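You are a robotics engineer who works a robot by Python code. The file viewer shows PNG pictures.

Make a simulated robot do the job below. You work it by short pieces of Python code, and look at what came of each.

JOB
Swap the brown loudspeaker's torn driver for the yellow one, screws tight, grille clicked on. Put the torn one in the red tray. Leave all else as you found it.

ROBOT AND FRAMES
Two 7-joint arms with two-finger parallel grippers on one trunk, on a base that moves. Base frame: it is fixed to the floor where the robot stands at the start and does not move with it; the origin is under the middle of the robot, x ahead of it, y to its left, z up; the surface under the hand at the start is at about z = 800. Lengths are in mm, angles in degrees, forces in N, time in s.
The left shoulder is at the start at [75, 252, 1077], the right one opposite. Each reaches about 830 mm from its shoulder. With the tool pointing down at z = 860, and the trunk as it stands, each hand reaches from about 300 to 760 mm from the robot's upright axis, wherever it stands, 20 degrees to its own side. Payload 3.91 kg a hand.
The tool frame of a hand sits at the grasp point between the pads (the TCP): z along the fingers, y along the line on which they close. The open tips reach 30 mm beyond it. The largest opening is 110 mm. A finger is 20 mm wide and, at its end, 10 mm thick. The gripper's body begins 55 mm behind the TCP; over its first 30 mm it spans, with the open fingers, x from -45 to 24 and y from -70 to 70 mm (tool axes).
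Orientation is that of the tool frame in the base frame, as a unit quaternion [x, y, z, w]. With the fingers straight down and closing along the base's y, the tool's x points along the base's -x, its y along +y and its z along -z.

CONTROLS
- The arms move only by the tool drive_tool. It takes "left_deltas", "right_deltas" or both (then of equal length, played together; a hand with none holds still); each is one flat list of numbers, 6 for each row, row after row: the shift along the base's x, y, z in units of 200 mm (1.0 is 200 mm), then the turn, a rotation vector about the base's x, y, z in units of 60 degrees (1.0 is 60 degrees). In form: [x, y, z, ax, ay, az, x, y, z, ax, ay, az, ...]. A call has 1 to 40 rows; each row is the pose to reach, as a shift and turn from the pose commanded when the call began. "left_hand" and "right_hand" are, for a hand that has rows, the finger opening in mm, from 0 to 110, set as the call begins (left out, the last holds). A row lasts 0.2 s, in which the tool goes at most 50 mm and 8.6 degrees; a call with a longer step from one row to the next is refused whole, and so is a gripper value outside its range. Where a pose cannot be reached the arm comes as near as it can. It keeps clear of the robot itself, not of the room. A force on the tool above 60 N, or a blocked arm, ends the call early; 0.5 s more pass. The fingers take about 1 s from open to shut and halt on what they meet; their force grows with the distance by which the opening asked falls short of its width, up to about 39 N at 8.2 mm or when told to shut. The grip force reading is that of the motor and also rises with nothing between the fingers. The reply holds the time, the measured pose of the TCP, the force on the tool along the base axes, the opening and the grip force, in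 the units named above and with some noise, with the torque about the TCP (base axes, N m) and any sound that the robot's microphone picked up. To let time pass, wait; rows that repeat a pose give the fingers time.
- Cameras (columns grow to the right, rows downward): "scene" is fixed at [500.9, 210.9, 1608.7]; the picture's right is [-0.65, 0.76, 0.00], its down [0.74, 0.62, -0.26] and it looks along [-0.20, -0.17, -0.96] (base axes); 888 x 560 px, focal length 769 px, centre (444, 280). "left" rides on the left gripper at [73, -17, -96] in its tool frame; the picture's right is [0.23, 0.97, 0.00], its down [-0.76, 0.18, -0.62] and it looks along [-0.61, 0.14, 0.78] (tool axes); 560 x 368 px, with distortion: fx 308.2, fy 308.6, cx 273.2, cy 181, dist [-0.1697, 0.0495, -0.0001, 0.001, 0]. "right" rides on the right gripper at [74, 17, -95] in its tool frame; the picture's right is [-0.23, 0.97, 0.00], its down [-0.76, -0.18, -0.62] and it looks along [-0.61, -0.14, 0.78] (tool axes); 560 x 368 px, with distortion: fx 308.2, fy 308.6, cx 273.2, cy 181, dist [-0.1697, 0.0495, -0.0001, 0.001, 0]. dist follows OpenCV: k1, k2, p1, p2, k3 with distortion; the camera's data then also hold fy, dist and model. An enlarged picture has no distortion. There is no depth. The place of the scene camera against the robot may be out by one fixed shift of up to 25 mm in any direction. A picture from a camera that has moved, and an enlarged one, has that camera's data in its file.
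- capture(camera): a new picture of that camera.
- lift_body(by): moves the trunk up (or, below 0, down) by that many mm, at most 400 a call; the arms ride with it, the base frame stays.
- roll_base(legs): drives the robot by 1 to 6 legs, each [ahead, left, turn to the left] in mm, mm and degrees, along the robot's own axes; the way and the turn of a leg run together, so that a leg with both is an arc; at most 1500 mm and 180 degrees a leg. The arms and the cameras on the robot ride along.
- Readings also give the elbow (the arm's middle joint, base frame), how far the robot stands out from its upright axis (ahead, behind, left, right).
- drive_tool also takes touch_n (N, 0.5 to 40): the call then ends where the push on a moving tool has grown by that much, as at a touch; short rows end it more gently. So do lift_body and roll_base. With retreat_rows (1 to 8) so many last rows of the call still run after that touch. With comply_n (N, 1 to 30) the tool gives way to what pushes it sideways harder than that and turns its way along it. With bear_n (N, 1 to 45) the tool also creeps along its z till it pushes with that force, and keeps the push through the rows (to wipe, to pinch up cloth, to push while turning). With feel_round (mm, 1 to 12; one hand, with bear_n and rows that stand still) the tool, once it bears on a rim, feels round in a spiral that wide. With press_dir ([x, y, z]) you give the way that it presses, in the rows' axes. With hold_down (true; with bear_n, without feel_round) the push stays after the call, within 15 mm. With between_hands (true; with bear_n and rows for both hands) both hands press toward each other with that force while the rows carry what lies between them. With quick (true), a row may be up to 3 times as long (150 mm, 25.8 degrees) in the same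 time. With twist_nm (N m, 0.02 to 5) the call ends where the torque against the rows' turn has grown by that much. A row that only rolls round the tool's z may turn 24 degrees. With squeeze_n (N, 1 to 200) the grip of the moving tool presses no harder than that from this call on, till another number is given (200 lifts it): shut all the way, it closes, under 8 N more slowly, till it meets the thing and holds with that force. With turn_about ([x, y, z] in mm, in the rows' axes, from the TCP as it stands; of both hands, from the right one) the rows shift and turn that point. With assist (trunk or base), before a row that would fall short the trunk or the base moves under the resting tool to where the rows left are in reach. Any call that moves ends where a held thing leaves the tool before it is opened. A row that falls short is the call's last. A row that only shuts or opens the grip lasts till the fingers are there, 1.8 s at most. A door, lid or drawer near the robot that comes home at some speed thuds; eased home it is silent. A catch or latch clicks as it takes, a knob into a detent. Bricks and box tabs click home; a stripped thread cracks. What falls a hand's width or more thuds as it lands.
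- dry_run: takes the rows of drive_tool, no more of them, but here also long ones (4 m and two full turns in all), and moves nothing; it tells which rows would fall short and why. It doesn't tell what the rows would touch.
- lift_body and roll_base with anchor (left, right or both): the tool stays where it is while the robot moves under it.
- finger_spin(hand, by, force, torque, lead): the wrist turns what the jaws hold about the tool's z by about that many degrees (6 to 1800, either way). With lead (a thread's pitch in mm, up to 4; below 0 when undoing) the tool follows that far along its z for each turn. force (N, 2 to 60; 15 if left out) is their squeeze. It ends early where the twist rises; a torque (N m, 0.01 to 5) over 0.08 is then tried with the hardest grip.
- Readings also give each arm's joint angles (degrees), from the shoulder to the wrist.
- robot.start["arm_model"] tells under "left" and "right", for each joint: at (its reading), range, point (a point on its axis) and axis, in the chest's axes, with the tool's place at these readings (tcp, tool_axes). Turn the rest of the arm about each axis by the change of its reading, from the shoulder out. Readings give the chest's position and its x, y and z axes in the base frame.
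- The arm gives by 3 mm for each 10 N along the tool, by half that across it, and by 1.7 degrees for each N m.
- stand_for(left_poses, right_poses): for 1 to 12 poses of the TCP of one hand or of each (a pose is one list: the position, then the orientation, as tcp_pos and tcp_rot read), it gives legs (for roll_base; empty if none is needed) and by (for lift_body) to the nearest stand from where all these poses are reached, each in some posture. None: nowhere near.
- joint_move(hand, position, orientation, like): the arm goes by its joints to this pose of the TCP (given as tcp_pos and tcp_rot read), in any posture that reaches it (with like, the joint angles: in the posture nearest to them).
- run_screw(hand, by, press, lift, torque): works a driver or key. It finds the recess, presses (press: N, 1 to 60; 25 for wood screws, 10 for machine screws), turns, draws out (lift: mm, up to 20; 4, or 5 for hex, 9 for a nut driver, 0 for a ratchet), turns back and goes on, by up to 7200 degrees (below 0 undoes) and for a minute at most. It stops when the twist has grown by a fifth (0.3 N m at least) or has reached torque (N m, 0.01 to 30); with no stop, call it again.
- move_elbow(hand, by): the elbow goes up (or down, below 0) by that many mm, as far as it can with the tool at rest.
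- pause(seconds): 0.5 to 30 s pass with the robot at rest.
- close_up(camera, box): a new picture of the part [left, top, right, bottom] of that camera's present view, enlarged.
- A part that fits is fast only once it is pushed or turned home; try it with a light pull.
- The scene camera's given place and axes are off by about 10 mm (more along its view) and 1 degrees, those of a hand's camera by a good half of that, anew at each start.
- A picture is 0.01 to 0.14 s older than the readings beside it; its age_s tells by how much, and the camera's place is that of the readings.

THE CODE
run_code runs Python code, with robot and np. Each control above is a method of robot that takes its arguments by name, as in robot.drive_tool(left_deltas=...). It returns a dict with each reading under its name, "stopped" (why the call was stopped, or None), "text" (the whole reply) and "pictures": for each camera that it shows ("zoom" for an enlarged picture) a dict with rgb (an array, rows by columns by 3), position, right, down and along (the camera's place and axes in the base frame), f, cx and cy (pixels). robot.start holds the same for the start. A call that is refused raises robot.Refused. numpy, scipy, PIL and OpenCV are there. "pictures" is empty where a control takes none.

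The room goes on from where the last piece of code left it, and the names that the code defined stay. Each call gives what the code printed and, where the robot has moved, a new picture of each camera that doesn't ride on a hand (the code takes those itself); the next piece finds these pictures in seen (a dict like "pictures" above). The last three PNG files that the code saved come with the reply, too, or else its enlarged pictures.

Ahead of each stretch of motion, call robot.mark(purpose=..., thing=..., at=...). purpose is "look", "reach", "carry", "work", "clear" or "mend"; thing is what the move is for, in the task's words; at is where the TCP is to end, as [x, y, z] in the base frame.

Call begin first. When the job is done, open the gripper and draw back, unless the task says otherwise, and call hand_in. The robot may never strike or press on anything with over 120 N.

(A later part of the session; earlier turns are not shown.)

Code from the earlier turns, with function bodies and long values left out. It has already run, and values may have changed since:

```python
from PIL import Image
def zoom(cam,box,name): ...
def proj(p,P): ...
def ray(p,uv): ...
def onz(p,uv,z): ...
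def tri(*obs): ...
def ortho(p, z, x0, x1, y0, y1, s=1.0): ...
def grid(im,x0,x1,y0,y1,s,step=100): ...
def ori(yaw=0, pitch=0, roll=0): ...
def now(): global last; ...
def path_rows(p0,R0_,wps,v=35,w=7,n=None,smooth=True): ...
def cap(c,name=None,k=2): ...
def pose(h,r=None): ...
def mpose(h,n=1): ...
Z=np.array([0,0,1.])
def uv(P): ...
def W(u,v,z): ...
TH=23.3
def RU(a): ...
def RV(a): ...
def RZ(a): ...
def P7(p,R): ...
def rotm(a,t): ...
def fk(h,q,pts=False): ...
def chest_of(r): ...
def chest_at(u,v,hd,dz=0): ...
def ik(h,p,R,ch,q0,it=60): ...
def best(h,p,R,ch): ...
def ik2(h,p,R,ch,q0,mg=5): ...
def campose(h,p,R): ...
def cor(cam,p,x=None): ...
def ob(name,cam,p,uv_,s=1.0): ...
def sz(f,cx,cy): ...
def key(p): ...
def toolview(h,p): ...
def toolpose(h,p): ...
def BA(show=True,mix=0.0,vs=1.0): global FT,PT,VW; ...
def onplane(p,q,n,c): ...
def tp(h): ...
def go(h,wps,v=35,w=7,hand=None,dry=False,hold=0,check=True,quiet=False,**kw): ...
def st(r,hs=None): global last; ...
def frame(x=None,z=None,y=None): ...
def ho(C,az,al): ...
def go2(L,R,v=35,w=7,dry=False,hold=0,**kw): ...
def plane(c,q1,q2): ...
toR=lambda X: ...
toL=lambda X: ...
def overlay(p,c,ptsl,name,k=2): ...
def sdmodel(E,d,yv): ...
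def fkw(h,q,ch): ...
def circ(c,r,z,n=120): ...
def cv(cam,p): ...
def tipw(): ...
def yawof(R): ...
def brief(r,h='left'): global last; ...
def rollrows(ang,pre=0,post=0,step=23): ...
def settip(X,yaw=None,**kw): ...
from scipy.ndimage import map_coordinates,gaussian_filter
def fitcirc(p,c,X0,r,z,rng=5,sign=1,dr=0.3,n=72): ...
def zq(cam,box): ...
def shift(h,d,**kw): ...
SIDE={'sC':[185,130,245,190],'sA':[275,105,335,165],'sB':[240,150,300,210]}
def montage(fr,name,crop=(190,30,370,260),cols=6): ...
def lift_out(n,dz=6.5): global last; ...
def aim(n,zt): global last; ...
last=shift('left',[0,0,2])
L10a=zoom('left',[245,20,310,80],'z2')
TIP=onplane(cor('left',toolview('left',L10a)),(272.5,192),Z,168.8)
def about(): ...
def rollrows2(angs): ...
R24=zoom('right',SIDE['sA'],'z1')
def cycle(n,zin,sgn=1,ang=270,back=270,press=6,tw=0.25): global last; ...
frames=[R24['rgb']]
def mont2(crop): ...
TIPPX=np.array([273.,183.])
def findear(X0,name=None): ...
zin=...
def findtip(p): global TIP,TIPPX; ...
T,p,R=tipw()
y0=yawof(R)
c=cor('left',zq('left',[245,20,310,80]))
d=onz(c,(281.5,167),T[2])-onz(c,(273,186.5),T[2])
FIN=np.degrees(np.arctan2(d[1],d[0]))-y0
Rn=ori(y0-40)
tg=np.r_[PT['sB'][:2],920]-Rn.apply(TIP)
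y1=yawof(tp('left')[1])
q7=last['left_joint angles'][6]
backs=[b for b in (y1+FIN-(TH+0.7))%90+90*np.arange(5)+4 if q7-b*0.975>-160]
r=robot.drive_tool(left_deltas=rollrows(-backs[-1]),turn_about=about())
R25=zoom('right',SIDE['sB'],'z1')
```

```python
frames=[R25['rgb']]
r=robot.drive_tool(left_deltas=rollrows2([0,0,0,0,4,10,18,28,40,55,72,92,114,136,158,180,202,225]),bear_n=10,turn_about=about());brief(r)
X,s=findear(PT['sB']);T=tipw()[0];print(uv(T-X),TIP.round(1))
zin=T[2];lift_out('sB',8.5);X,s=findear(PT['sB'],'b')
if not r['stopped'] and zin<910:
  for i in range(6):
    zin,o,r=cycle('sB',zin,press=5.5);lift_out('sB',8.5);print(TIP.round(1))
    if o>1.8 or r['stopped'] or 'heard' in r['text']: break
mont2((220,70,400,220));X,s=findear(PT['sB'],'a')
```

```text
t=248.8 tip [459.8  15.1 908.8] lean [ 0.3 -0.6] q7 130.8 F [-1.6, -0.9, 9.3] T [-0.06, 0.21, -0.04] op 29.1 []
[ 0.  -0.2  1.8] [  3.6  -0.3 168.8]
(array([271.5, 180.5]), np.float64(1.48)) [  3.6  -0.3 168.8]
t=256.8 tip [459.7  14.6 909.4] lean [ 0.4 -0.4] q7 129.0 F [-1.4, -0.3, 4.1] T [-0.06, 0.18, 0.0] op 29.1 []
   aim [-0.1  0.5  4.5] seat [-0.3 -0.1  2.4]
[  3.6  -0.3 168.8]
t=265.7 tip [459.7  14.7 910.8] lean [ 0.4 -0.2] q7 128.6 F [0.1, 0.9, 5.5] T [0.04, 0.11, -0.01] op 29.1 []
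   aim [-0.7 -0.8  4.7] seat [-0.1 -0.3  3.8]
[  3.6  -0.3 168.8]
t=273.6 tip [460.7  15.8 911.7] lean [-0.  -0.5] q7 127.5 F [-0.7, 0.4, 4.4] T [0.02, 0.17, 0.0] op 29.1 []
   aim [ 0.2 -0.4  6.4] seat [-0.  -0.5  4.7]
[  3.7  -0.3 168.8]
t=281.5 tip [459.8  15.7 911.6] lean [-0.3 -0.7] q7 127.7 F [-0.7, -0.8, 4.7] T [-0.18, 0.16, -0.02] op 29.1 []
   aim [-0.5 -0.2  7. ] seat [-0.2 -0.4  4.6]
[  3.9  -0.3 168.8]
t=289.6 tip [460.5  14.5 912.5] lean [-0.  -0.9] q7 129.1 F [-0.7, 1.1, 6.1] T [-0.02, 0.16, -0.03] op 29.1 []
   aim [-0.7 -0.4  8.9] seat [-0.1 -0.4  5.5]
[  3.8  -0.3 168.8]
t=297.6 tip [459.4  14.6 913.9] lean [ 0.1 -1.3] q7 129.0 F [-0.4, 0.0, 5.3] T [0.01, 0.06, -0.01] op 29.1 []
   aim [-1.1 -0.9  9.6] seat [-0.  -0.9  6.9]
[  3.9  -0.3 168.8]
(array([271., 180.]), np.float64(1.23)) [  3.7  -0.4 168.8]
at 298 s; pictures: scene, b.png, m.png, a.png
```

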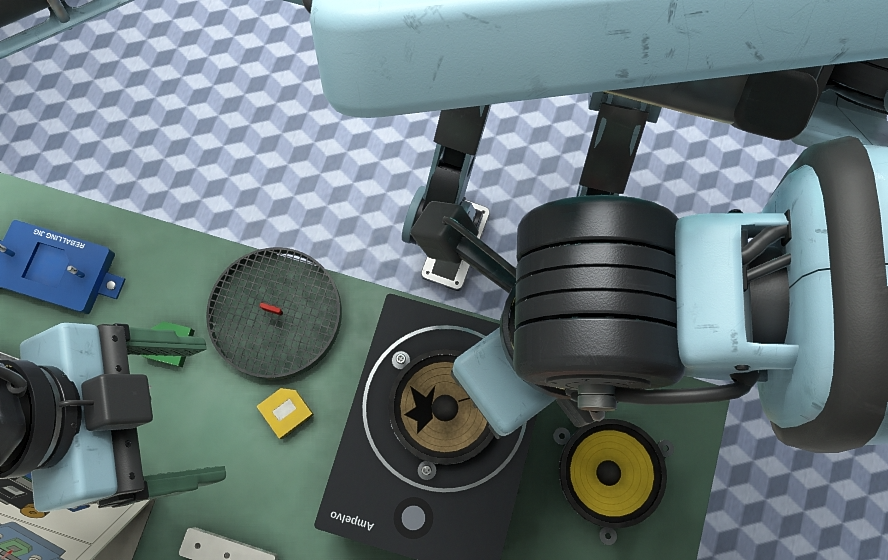

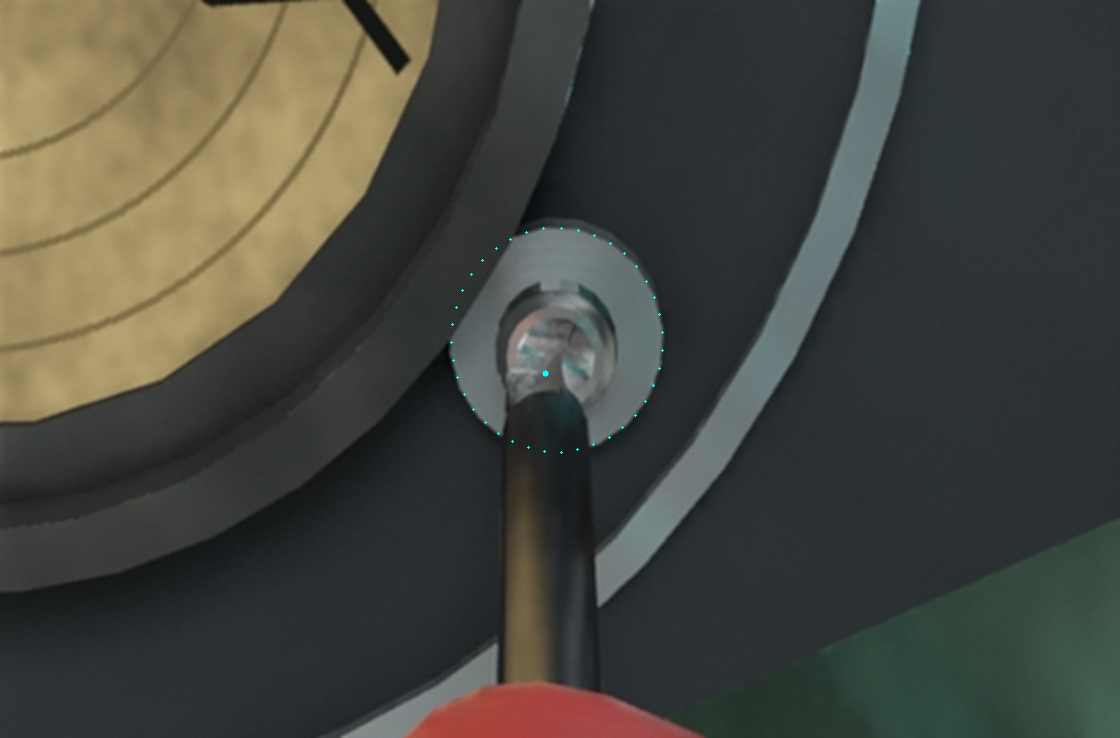

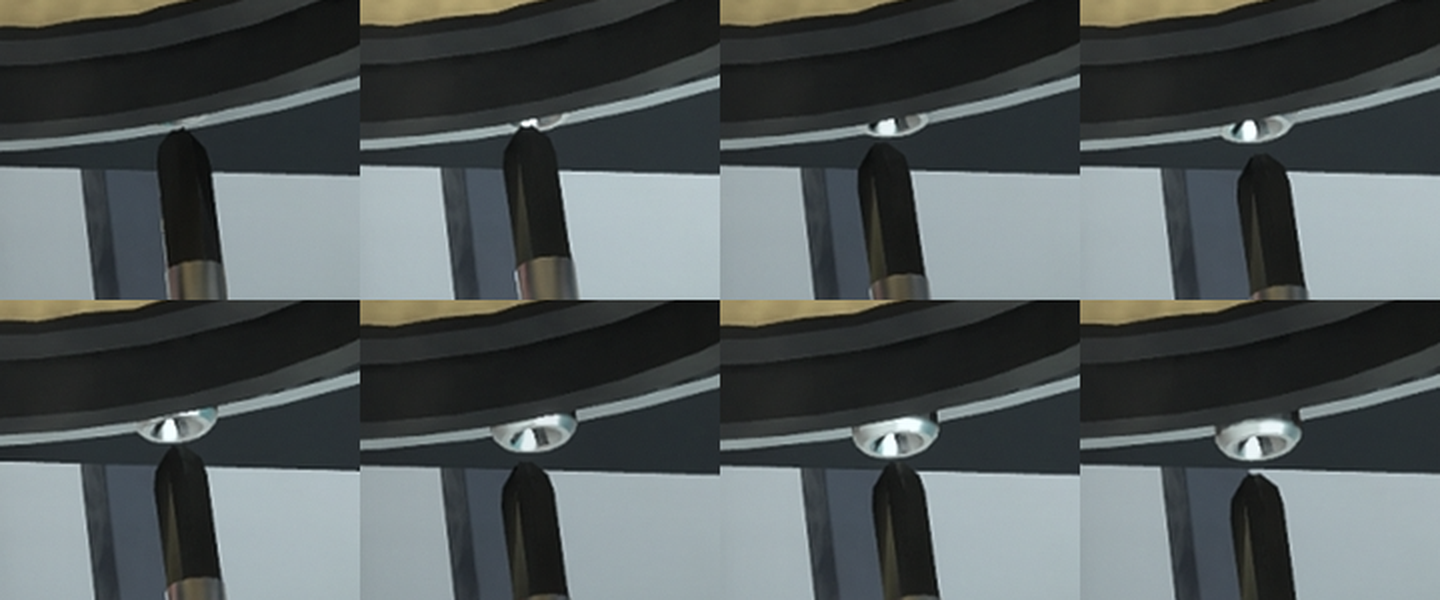

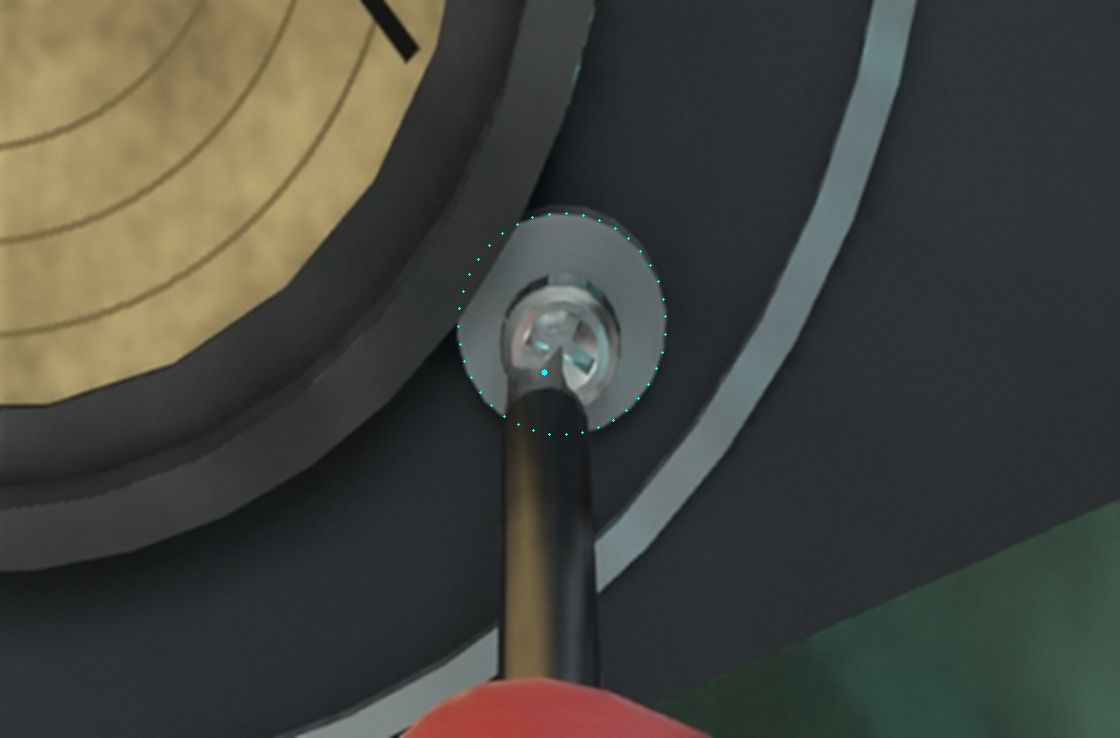

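```python
zin,o,r=cycle('sB',913,ang=115,back=90,press=4);lift_out('sB',8.5)
X,s=findear(PT['sB'],'a')
T,p,R=tipw();y0=yawof(R)
LPARK=(W(470,230,1115),ori(y0-50))
robot.mark(purpose='clear',thing='screwdriver',at=LPARK[0].tolist())
r=go('left',[(p+[0,0,20],ori(y0-3)),LPARK]);print(y0)
SS=zoom('scene',[370,335,530,490],'z1')
R26=zoom('right',[185,105,335,190],'z2')
```

```text
t=302.4 tip [459.   15.1 912.5] lean [ 0.4 -1.2] q7 159.9 F [1.3, -0.4, 3.0] T [-0.18, -0.16, 0.0] op 29.1 []
   aim [0.3 0.5 9.7] seat [-0.5  0.   5.5]
(array([271.5, 178.5]), np.float64(1.57)) [  3.9  -0.3 168.8]
t=305.2 stopped=None
left: cam-uv [ 470.2  230.7 1114.8] z [  -0.1   -0.3 -100. ] read [340.6, 396.7, 1114.5] F [0.3, 1.2, 0.4] T [-0.01, -0.01, 0.01] open 29.1 grip 38.9 J [152.9, 54.7, -86.1, 113.5, 120.0, -108.7, 92.4]
  > left joints allow a turn about the tool's z of: [260.0, -80.0]
101.08044519842005
z1 (560, 888, 3) {'position': array([ 500.9,  210.9, 1608.7]), 'right': array([-0.6464,  0.763 ,  0.    ]), 'down': array([ 0.7359,  0.6234, -0.2642]), 'along': array([-0.2016, -0.1708, -0.9645]), 'f': 2779.4, 'cx': 422.3, 'cy': -198.7, 'age_s': 0.096}
z2 (369, 560, 3) {'position': array([ 679.8,  -64.9, 1061.3]), 'right': array([-0.7405, -0.6626,  0.1122]), 'down': array([-0.1705,  0.3467,  0.9224]), 'along': array([-0.6501,  0.6639, -0.3697]), 'f': 1125.6, 'cx': 330.6, 'cy': 309.9, 'age_s': 0.083}
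at 305 s; pictures: scene, a.png, z1.png, z2.png
```

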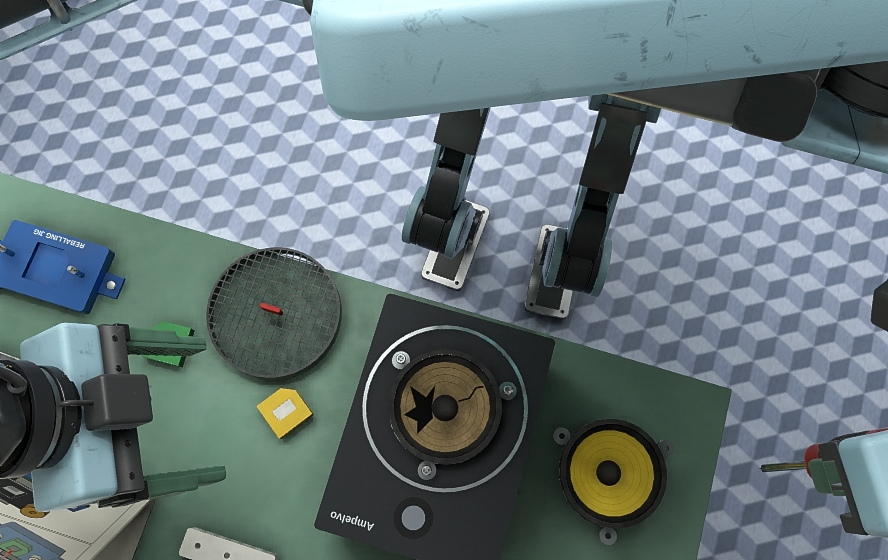

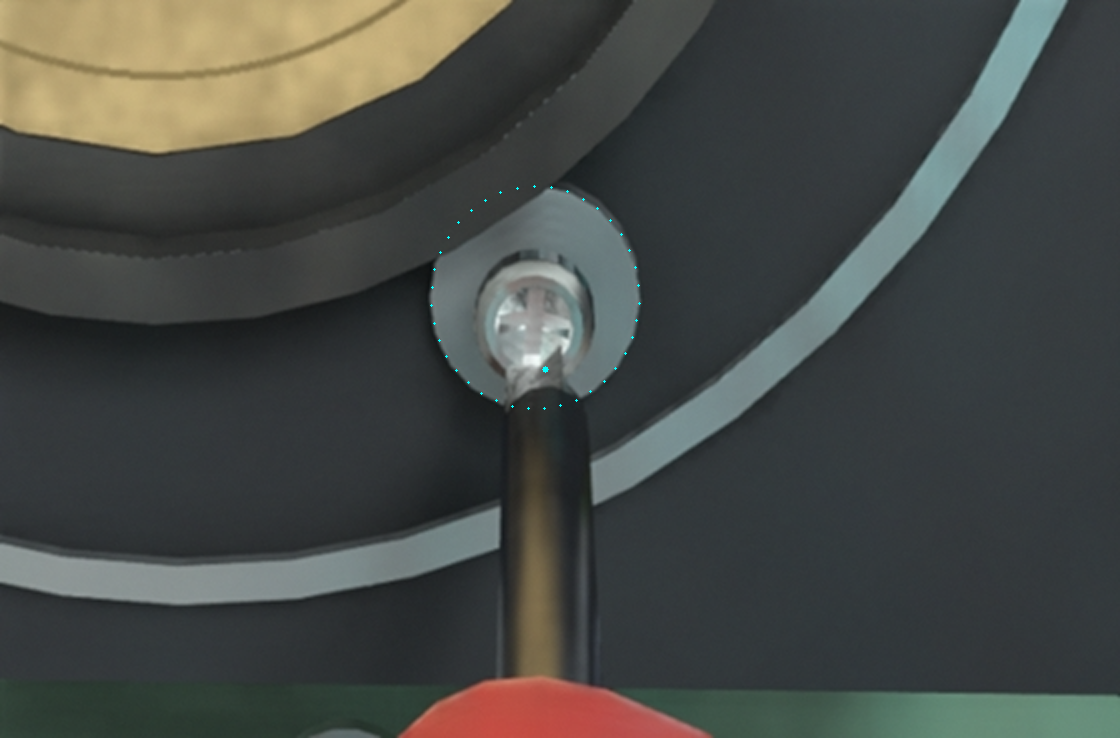

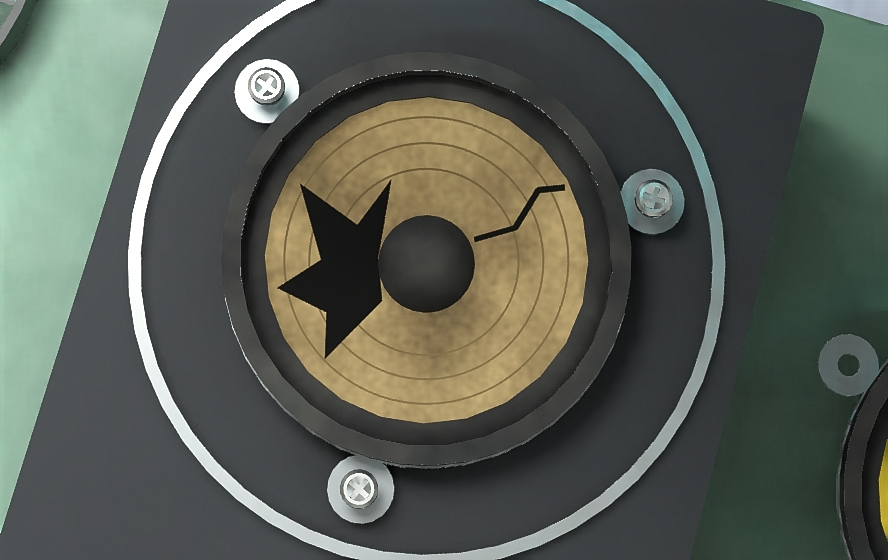

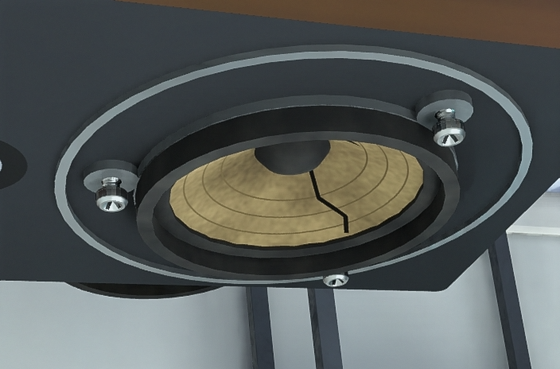

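```python
cS=cor('scene',SS)
HEAD={n:onz(cS,q,915.2) for n,q in [('sA',(266,85)),('sB',(654,198.5)),('sC',(358.5,488))]}
EAR={n:fitcirc(SS,cS,HEAD[n],7.95,907,rng=3)[0] for n in HEAD}
SCEN=np.mean(list(EAR.values()),0);AZ={}
for n in HEAD:
    d=EAR[n]-SCEN;AZ[n]=np.degrees(np.arctan2(d[1],d[0]));print(n,uv(HEAD[n]),uv(EAR[n]),AZ[n]-TH)
RING=fitcirc(SS,cS,SCEN,73.8,906,rng=3);print(uv(SCEN),uv(RING[0]),RING[1])
GX=4.3
def screwpose(X,yaw,ztip): R=ori(yaw);return np.r_[X[:2],ztip]-R.apply([GX,0,30]),R
ps=screwpose(HEAD['sB'],AZ['sB'],921)
robot.mark(purpose='reach',thing='near left screw',at=(ps[0]-[0,0,13]).tolist())
r=go('right',[(ps[0]+W(25,-40,35),ps[1]),(ps[0]+[0,0,10],ps[1]),ps],hand=18)
RB=[215,50,305,140]
def look_screw(X0,name='a',z=907,r_=7.95,sign=1,rng=5):
    p=zq('right',RB);c=cor('right',p);X,s=fitcirc(p,c,X0,r_,z,sign=sign,rng=rng)
    pp,R=toolpose('right',p)
    if name: overlay(p,c,[circ(X,r_,z,40),pp+R.apply([[GX,0,30]])],name)
    print('seen',uv(X),round(s,2),'in tool',R.inv().apply(X-pp).round(1))
    return X,p,c
X,p_,c_=look_screw(EAR['sB'])
```

```text
sA [460.5 -84.7 915.2] [460.5 -85.3 907. ] -119.34352007185085
sB [459.9  13.9 915.2] [459.5  13.8 907. ] 120.66617904140283
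sC [545.7 -34.8 915.2] [545.9 -34.6 907. ] 0.7714199907967156
[488.6 -35.3 907. ] [488.8 -36.2 906. ] 1.4317830120972665
t=307.6 stopped=None
right: cam-uv [459.9  18.4 949.9] z [   0.1   -0.4 -100. ] read [414.6, 199.4, 950.2] F [-0.7, -0.4, 0.4] T [0.02, 0.01, 0.0] open 17.8 grip 0.0 J [135.9, 6.3, -93.3, 103.6, -76.2, 85.3, 155.6]
  > right joints allow a turn about the tool's z of: [30.0, -330.0]
seen [460.8  13.2 907. ] 1.99 in tool [ 4.8  1.8 42.9]
at 308 s; pictures: scene, a.png
```

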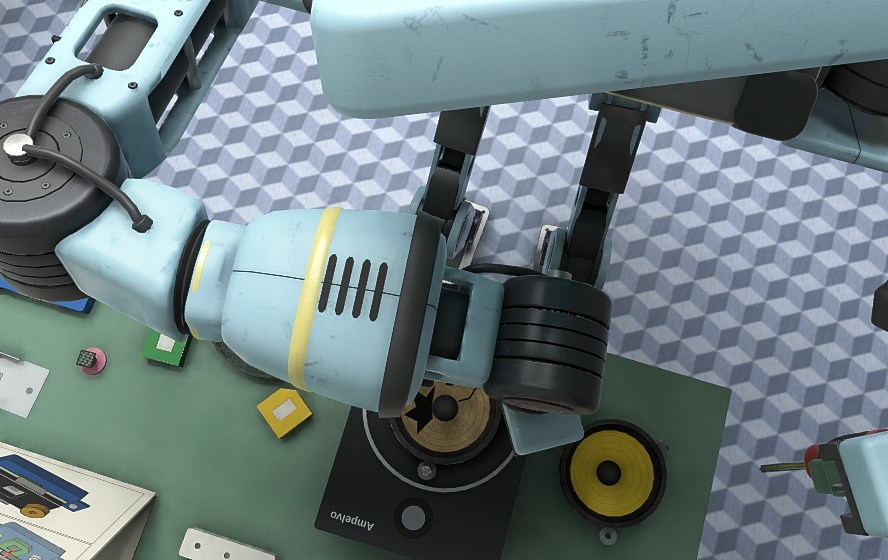

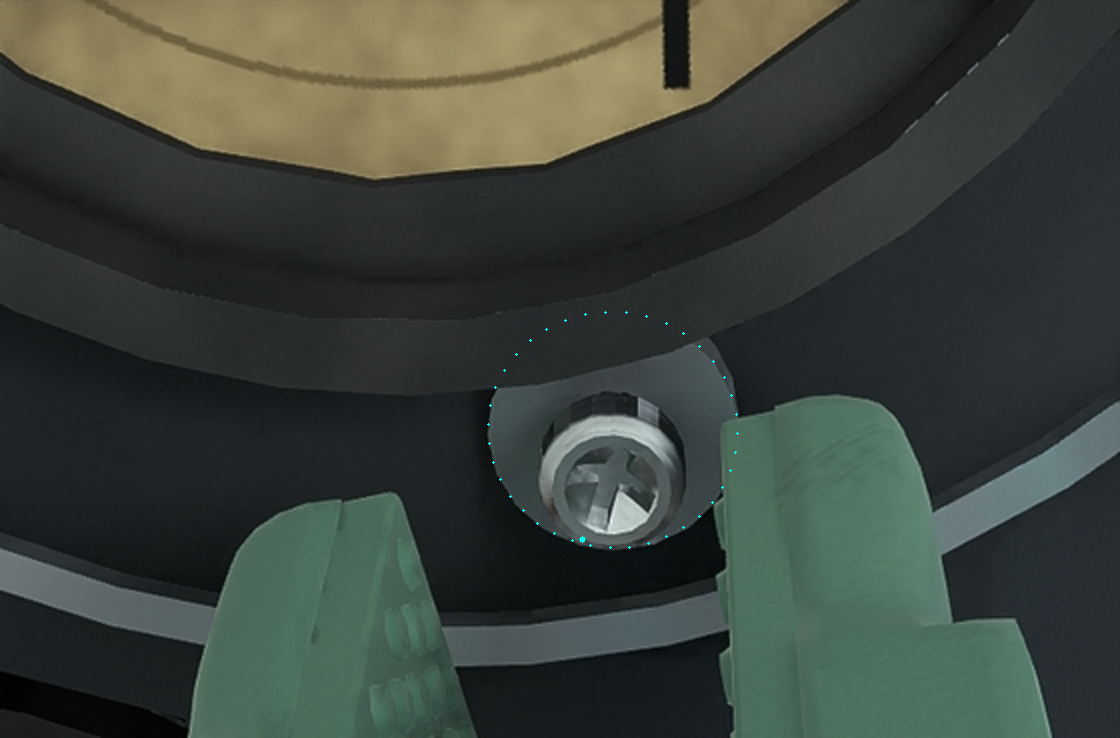

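```python
pp,R=tp('right')
print(proj(c_,pp+R.apply([[9.4,-9.6,30],[9.4,9.6,30]]))[0]*2, R.inv().apply(onz(c_,(305.5,244.5),915.2)-pp))
def rel(h,ds,**kw):
    rows=[]
    for d in ds: rows+=[float(x) for x in np.array(d)/200]+[0.,0.,0.]
    r=robot.drive_tool(**{h+'_deltas':rows},**kw);st(r,h);return r
d=X-(pp+R.apply([GX,0,30]));d[2]=0
r=rel('right',[d+[0,0,-z] for z in (3,6,8,10,11.5,13,14.5)],touch_n=2.5)
X,p_,c_=look_screw(EAR['sB'])
```

```text
[[402.94833027 494.13138374]
 [721.49477274 426.57297541]] [ 4.84681542  1.84311229 34.72793468]
t=309.9 stopped=stopped in row 7 (right hand): the force on the tool changed by as much as was asked; the commanded pose now lies on the row's line, as far along as the tool got
right: cam-uv [456.6  16.8 936. ] z [  -0.1   -0.1 -100. ] read [413.3, 199.4, 936.5] F [0.4, -0.2, -0.5] T [0.0, 0.0, 0.02] open 17.8 grip 0.1 J [134.8, 6.5, -94.4, 104.5, -77.7, 84.1, 156.2]
  > right joints allow a turn about the tool's z of: [40.0, -330.0]
seen [458.8  12.8 907. ] 2.36 in tool [ 4.6  0.1 29. ]
at 310 s; pictures: scene, a.png
```

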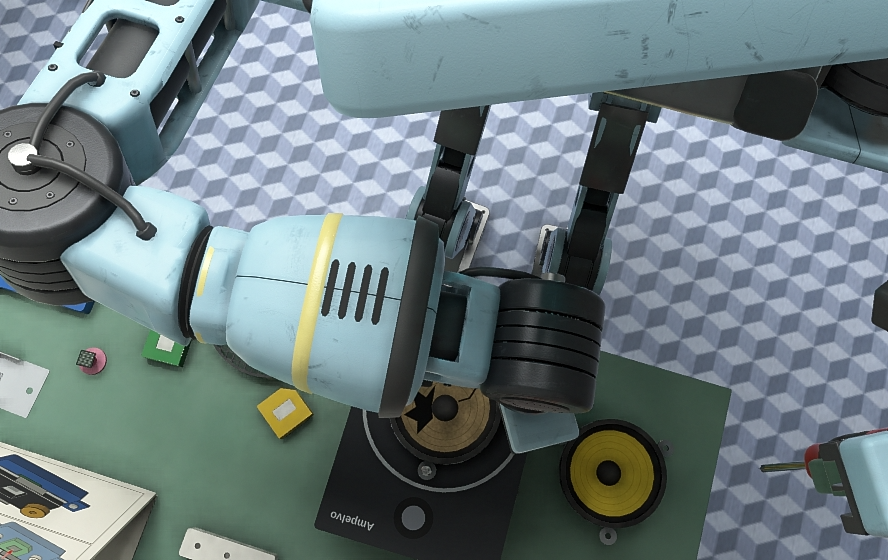

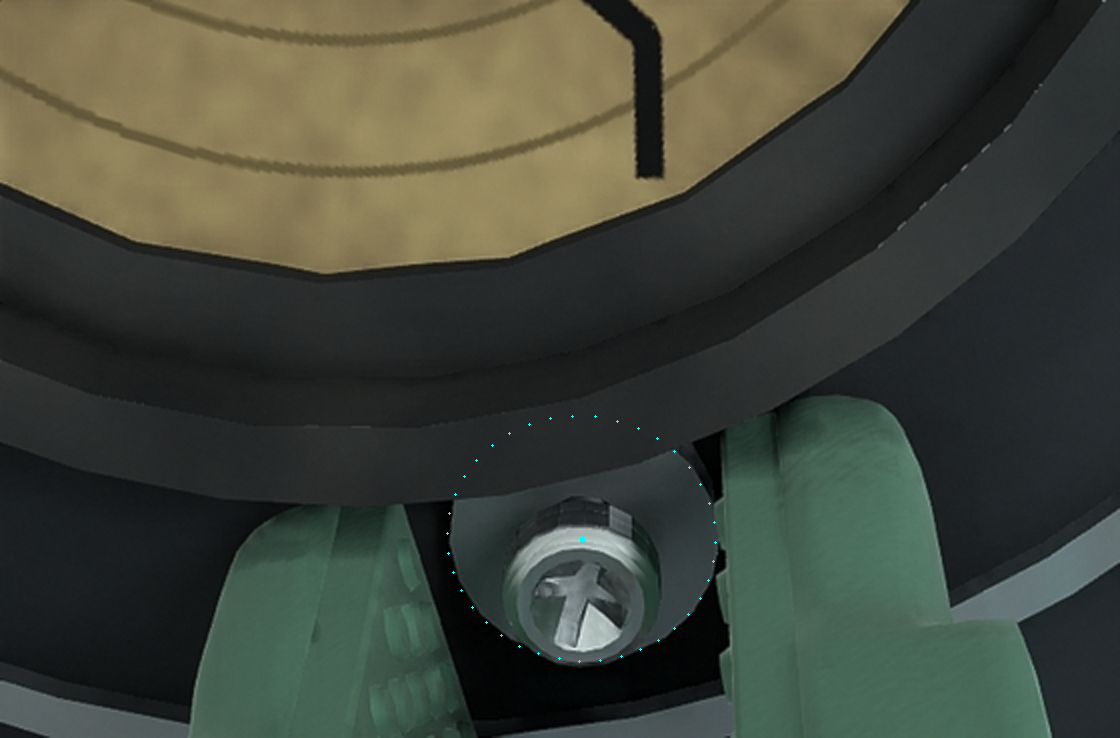

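```python
r=rel('right',[[0,0,2.0]])
r=robot.drive_tool(right_deltas=[0]*6,right_hand=0,squeeze_n=15);st(r,'right')
X,p_,c_=look_screw(EAR['sB'],'a')
if 6<r['right_opening']<11:
    robot.mark(purpose='carry',thing='near left screw',at=(PT['hole3']+[0,0,33]).tolist())
    r=rel('right',[[0,0,z] for z in (1.5,3,5,8,12,17,22)],touch_n=4)
    X,p_,c_=look_screw(EAR['sB'],'b')
```

```text
t=310.4 stopped=None
right: cam-uv [457.5  17.3 938. ] z [   0.2   -0.1 -100. ] read [412.9, 198.5, 939.4] F [0.5, -0.1, -1.0] T [0.0, 0.0, -0.05] open 17.8 grip 0.1 J [134.9, 6.5, -94.2, 104.4, -77.5, 84.3, 156.1]
  > right joints allow a turn about the tool's z of: [40.0, -330.0]
t=311.4 stopped=None
right: cam-uv [457.2  17.  938.1] z [   0.1   -0.2 -100. ] read [412.9, 198.2, 939.5] F [-1.2, -0.8, 0.1] T [-0.06, 0.0, -0.01] open 8.1 grip 17.2 J [134.9, 6.5, -94.2, 104.4, -77.5, 84.3, 156.1]
  > right joints allow a turn about the tool's z of: [40.0, -330.0]
seen [459.4  13.1 907. ] 0.56 in tool [ 4.4  0.2 31.1]
t=312.5 stopped=stopped in row 3 (right hand): the force on the tool changed by as much as was asked; the commanded pose now lies on the row's line, as far along as the tool got
right: cam-uv [457.2  17.  938.1] z [   0.2   -0.1 -100. ] read [412.8, 198.2, 939.5] F [-0.1, 0.3, -0.6] T [0.01, -0.01, 0.0] open 8.1 grip 17.4 J [134.9, 6.5, -94.1, 104.5, -77.5, 84.3, 156.2]
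  > right joints allow a turn about the tool's z of: [40.0, -330.0]
seen [460.   13.2 907. ] 0.54 in tool [ 4.6 -0.4 31.1]
at 312 s; pictures: scene, a.png, b.png
```

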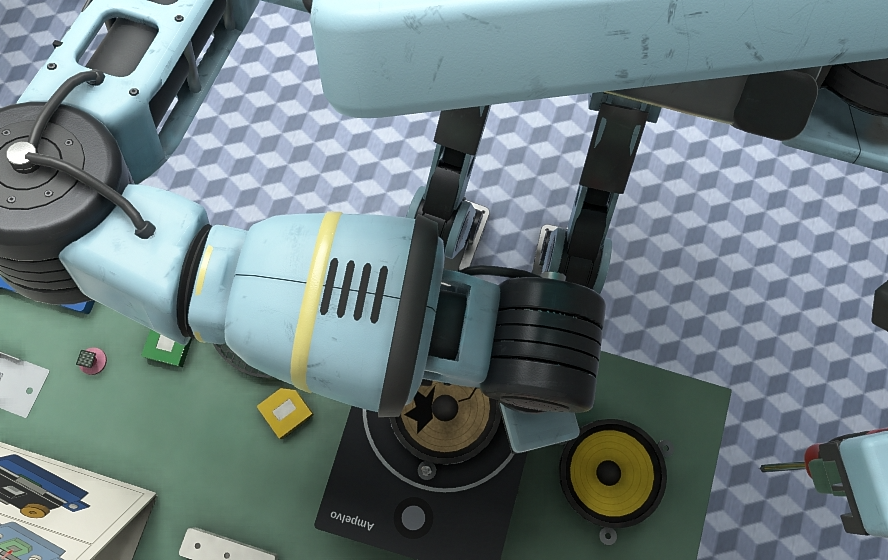

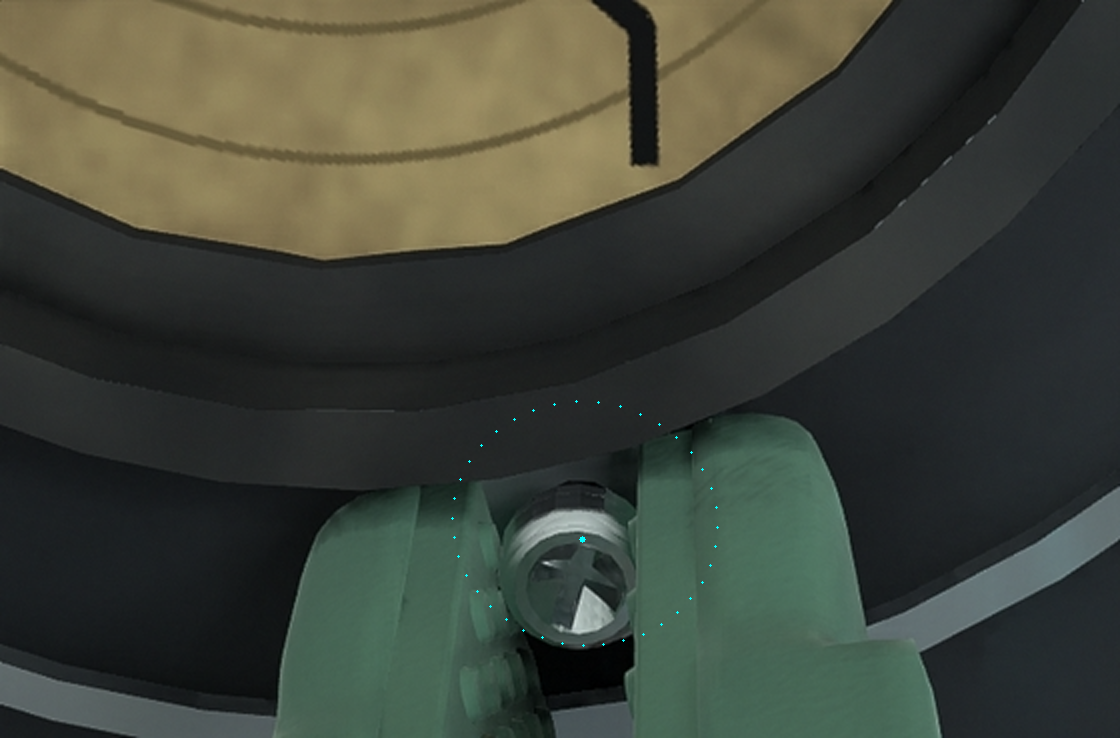

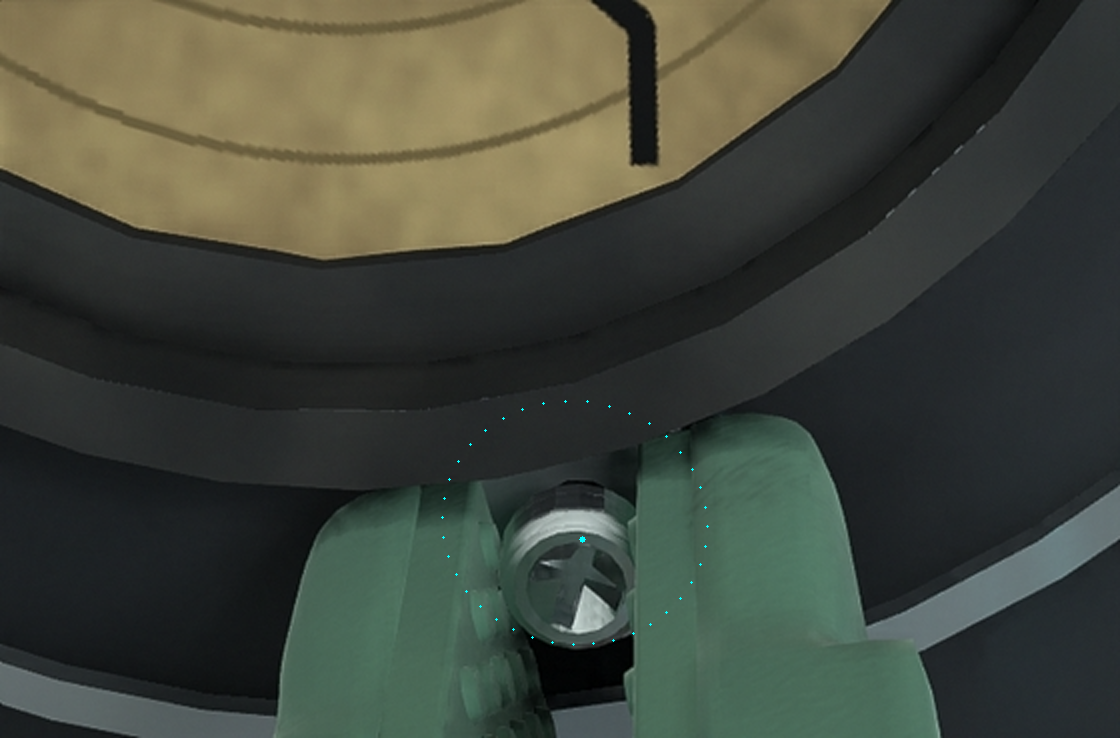

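```python
im=Image.fromarray(R26['rgb']);
a=im.crop((75,150,150,225)).resize((450,450),Image.LANCZOS);b=im.crop((410,80,485,155)).resize((450,450),Image.LANCZOS);c=im.crop((300,240,375,315)).resize((450,450),Image.LANCZOS)
Image.fromarray(np.hstack([np.array(x) for x in (a,b,c)])).save('a.png')
mont2((220,70,400,220))
print(robot.start['text'][:0])
```

```text
at 312 s; pictures: a.png, m.png
```

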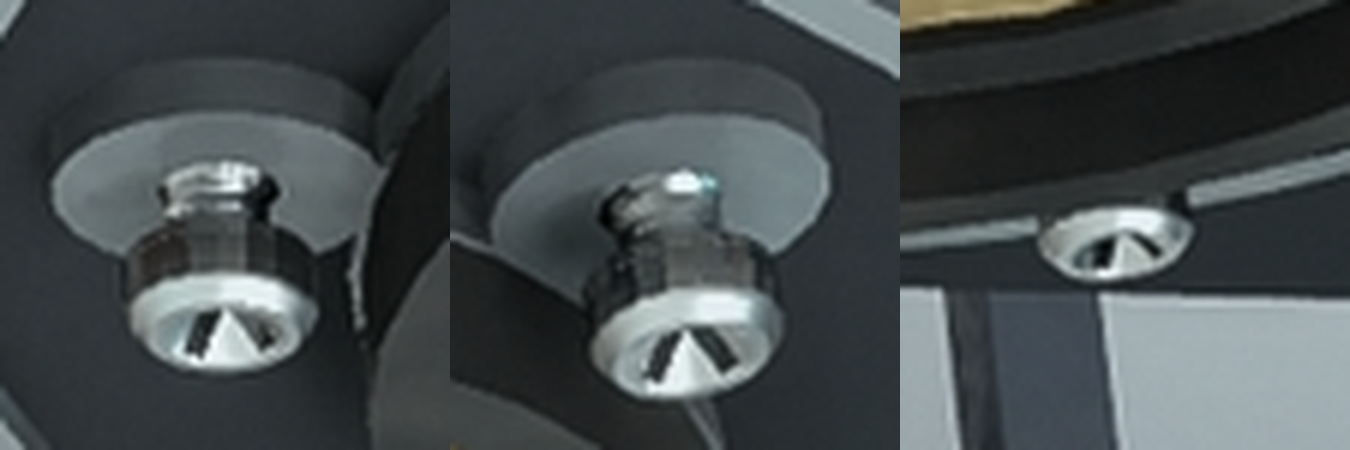

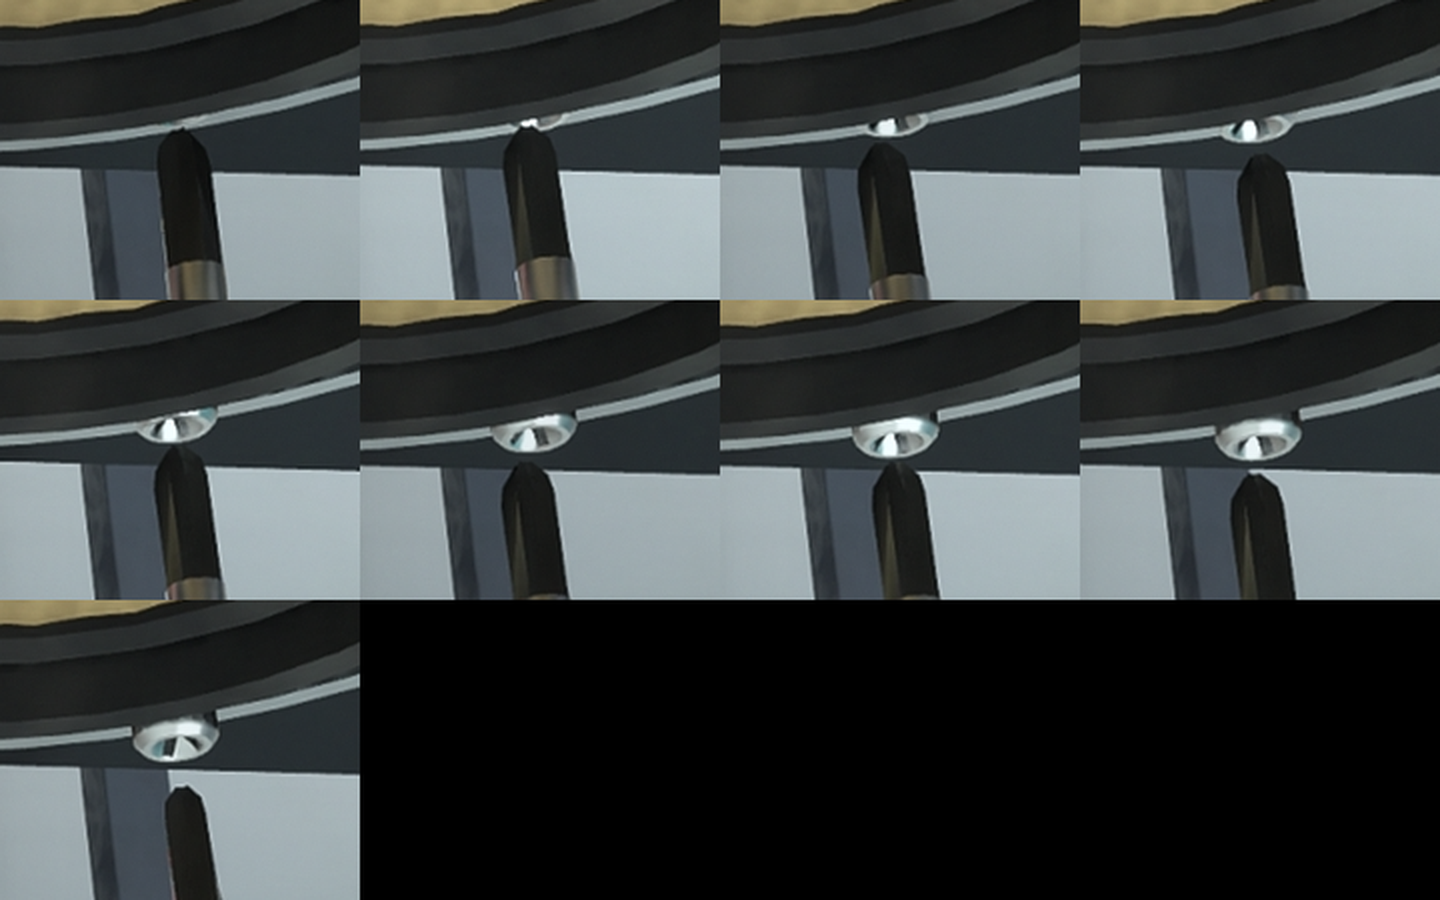

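```python
robot.mark(purpose='work',thing='near left screw',at=(tp('right')[0]+[0,0,3]).tolist())
pp,R=tp('right');ab=[float(x) for x in R.apply([4.5,0,25])]
rows=[]
for z,a_ in [(0.8,0),(1.2,4),(1.4,9),(1.5,14),(1.5,14),(1.5,14)]: rows+=[0,0,z/200,0,0,a_/60]
r=robot.drive_tool(right_deltas=rows,turn_about=ab);st(r,'right')
X,p_,c_=look_screw(EAR['sB'],'b')
```

```text
t=313.8 stopped=None
right: cam-uv [455.4  16.1 939.5] z [   0.6   -0.  -100. ] read [411.3, 196.9, 941.9] F [-0.6, -0.9, 0.3] T [0.02, 0.0, -0.01] open 8.2 grip 17.3 J [134.2, 6.7, -93.1, 104.8, -78.3, 85.4, 142.7]
  > right joints allow a turn about the tool's z of: [30.0, -310.0]
seen [458.6  13.5 907. ] 0.66 in tool [ 4.  -0.3 32.5]
at 314 s; pictures: scene, b.png
```

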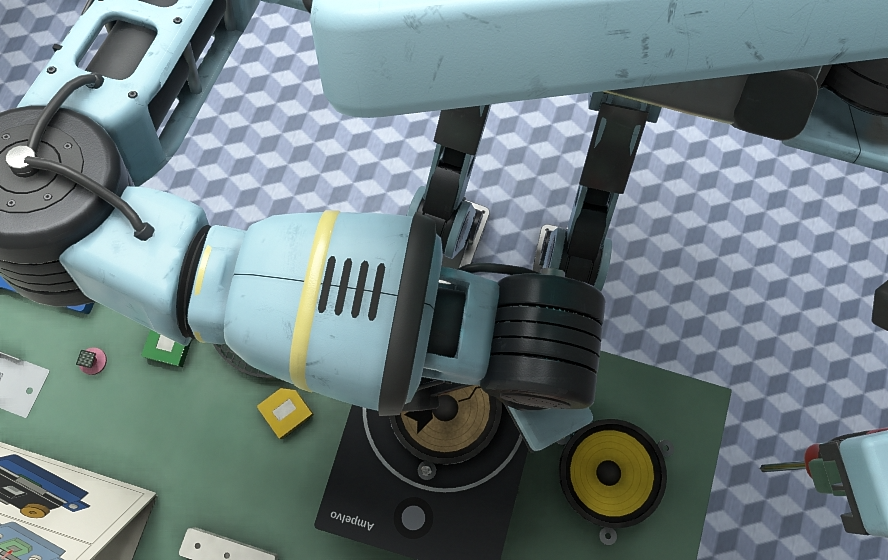

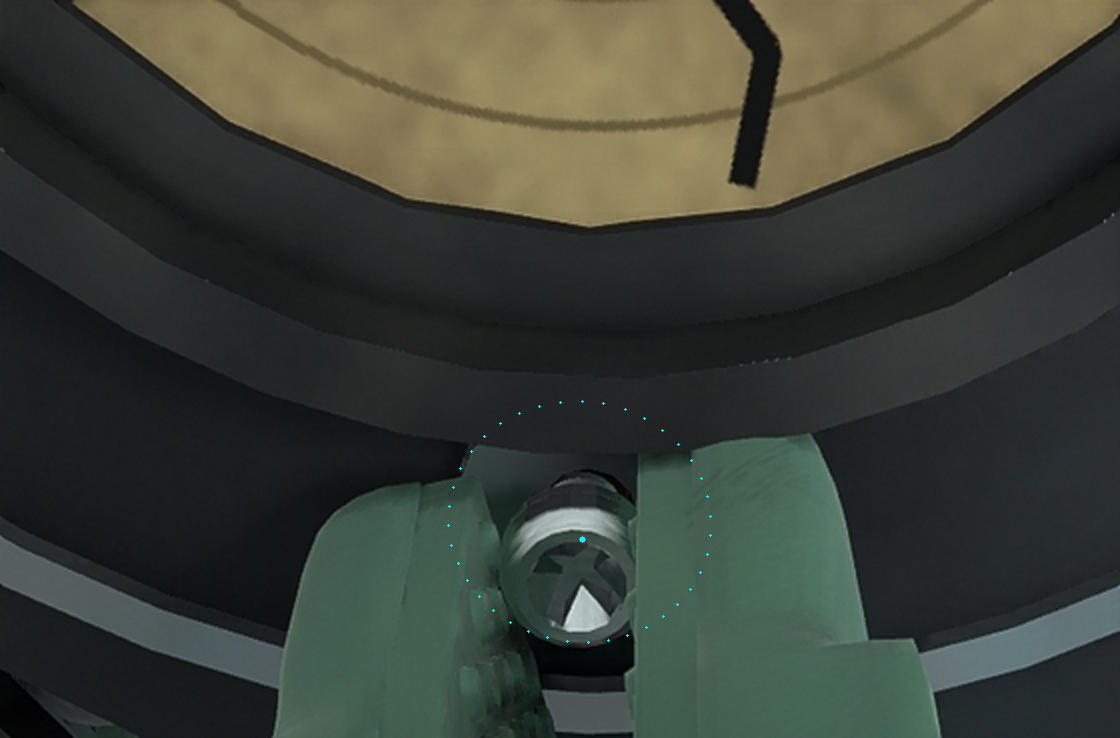

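```python
robot.mark(purpose='carry',thing='near left screw',at=(PT['hole3']+[0,0,33]).tolist())
r=rel('right',[[0,0,z] for z in (2,5,9,14,19,24)],touch_n=4)
X,p_,c_=look_screw(EAR['sB'],'b');RS1=p_
```

```text
t=315.3 stopped=None
right: cam-uv [456.3  16.  965.1] z [   0.6   -0.1 -100. ] read [412.1, 196.8, 964.8] F [0.8, 0.1, 0.1] T [0.01, 0.02, 0.01] open 8.1 grip 17.8 J [136.0, 6.8, -91.0, 103.9, -75.9, 87.4, 142.1]
  > right joints allow a turn about the tool's z of: [30.0, -310.0]
seen [459.1  13.1 907. ] 2.26 in tool [ 3.7  0.3 58.1]
at 315 s; pictures: scene, b.png
```

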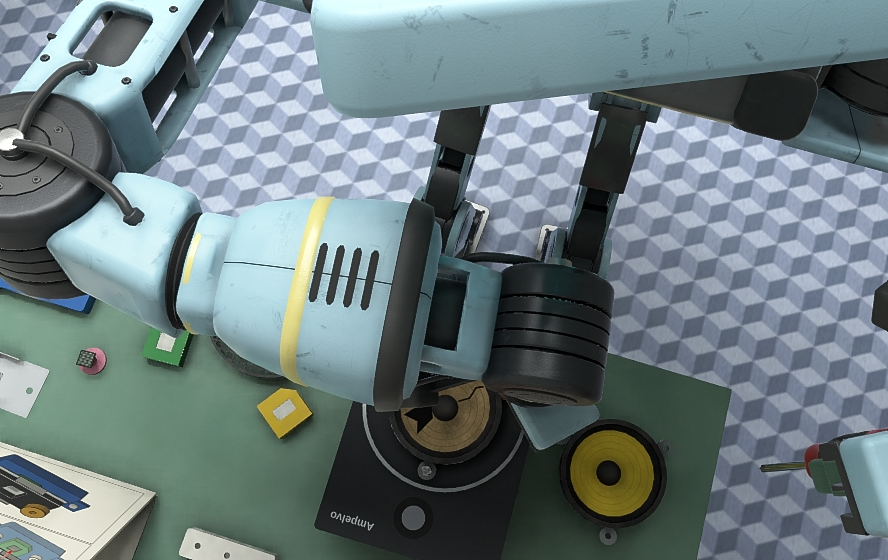

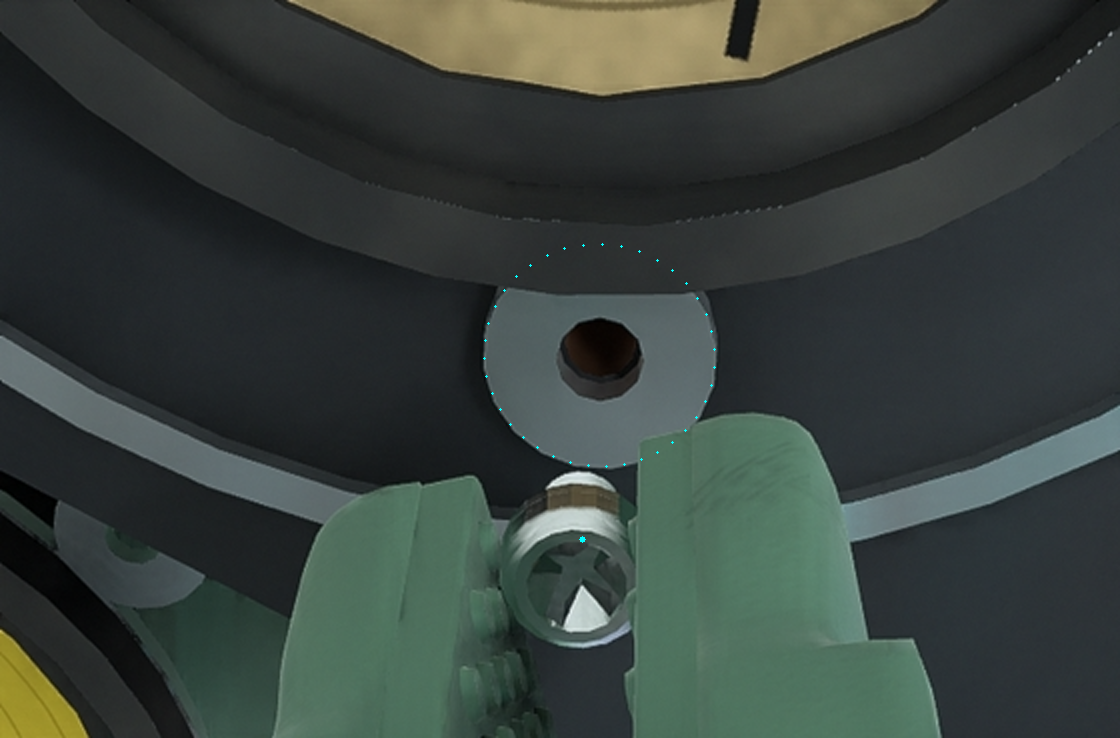

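```python
cT=cor('right',toolview('right',RS1))
Ht=onplane(cT,(290.5,293),Z,22.9);print('head',Ht,'tip edge',onplane(cT,(290.5,235),np.array([1.,0,0]),Ht[0]+2.1))
print('shank w',np.linalg.norm(onplane(cT,(271,244),Z,33)-onplane(cT,(310,244),Z,33)))
pp,R=tp('right');y0=yawof(R)
ps=screwpose(PT['hole3'],y0+25,826)
r=go('right',[(W(600,-110,965),ori(y0+15)),(W(668,-160,925),ps[1]),(ps[0]+[0,0,25],ps[1]),ps])
X,p_,c_=look_screw(PT['hole3'],'b',z=814.7,r_=2.85,sign=-1)
```

```text
head [ 4.83839717  0.2685746  22.9       ] tip edge [ 6.93839717  0.49350228 33.66070283]
shank w 4.698770550783827
t=318.1 stopped=None
right: cam-uv [ 671.6 -164.3  854.4] z [  -0.5    0.1 -100. ] read [682.3, 115.7, 854.5] F [0.4, -0.7, -0.3] T [-0.02, 0.05, -0.02] open 8.2 grip 17.5 J [122.1, 22.8, -97.1, 74.0, -87.1, 83.7, 71.4]
  > right joints allow a turn about the tool's z of: [100.0, -240.0]
seen [ 674.6 -166.4  814.7] 1.06 in tool [ 3.7  0.9 39.7]
at 318 s; pictures: scene, b.png
```

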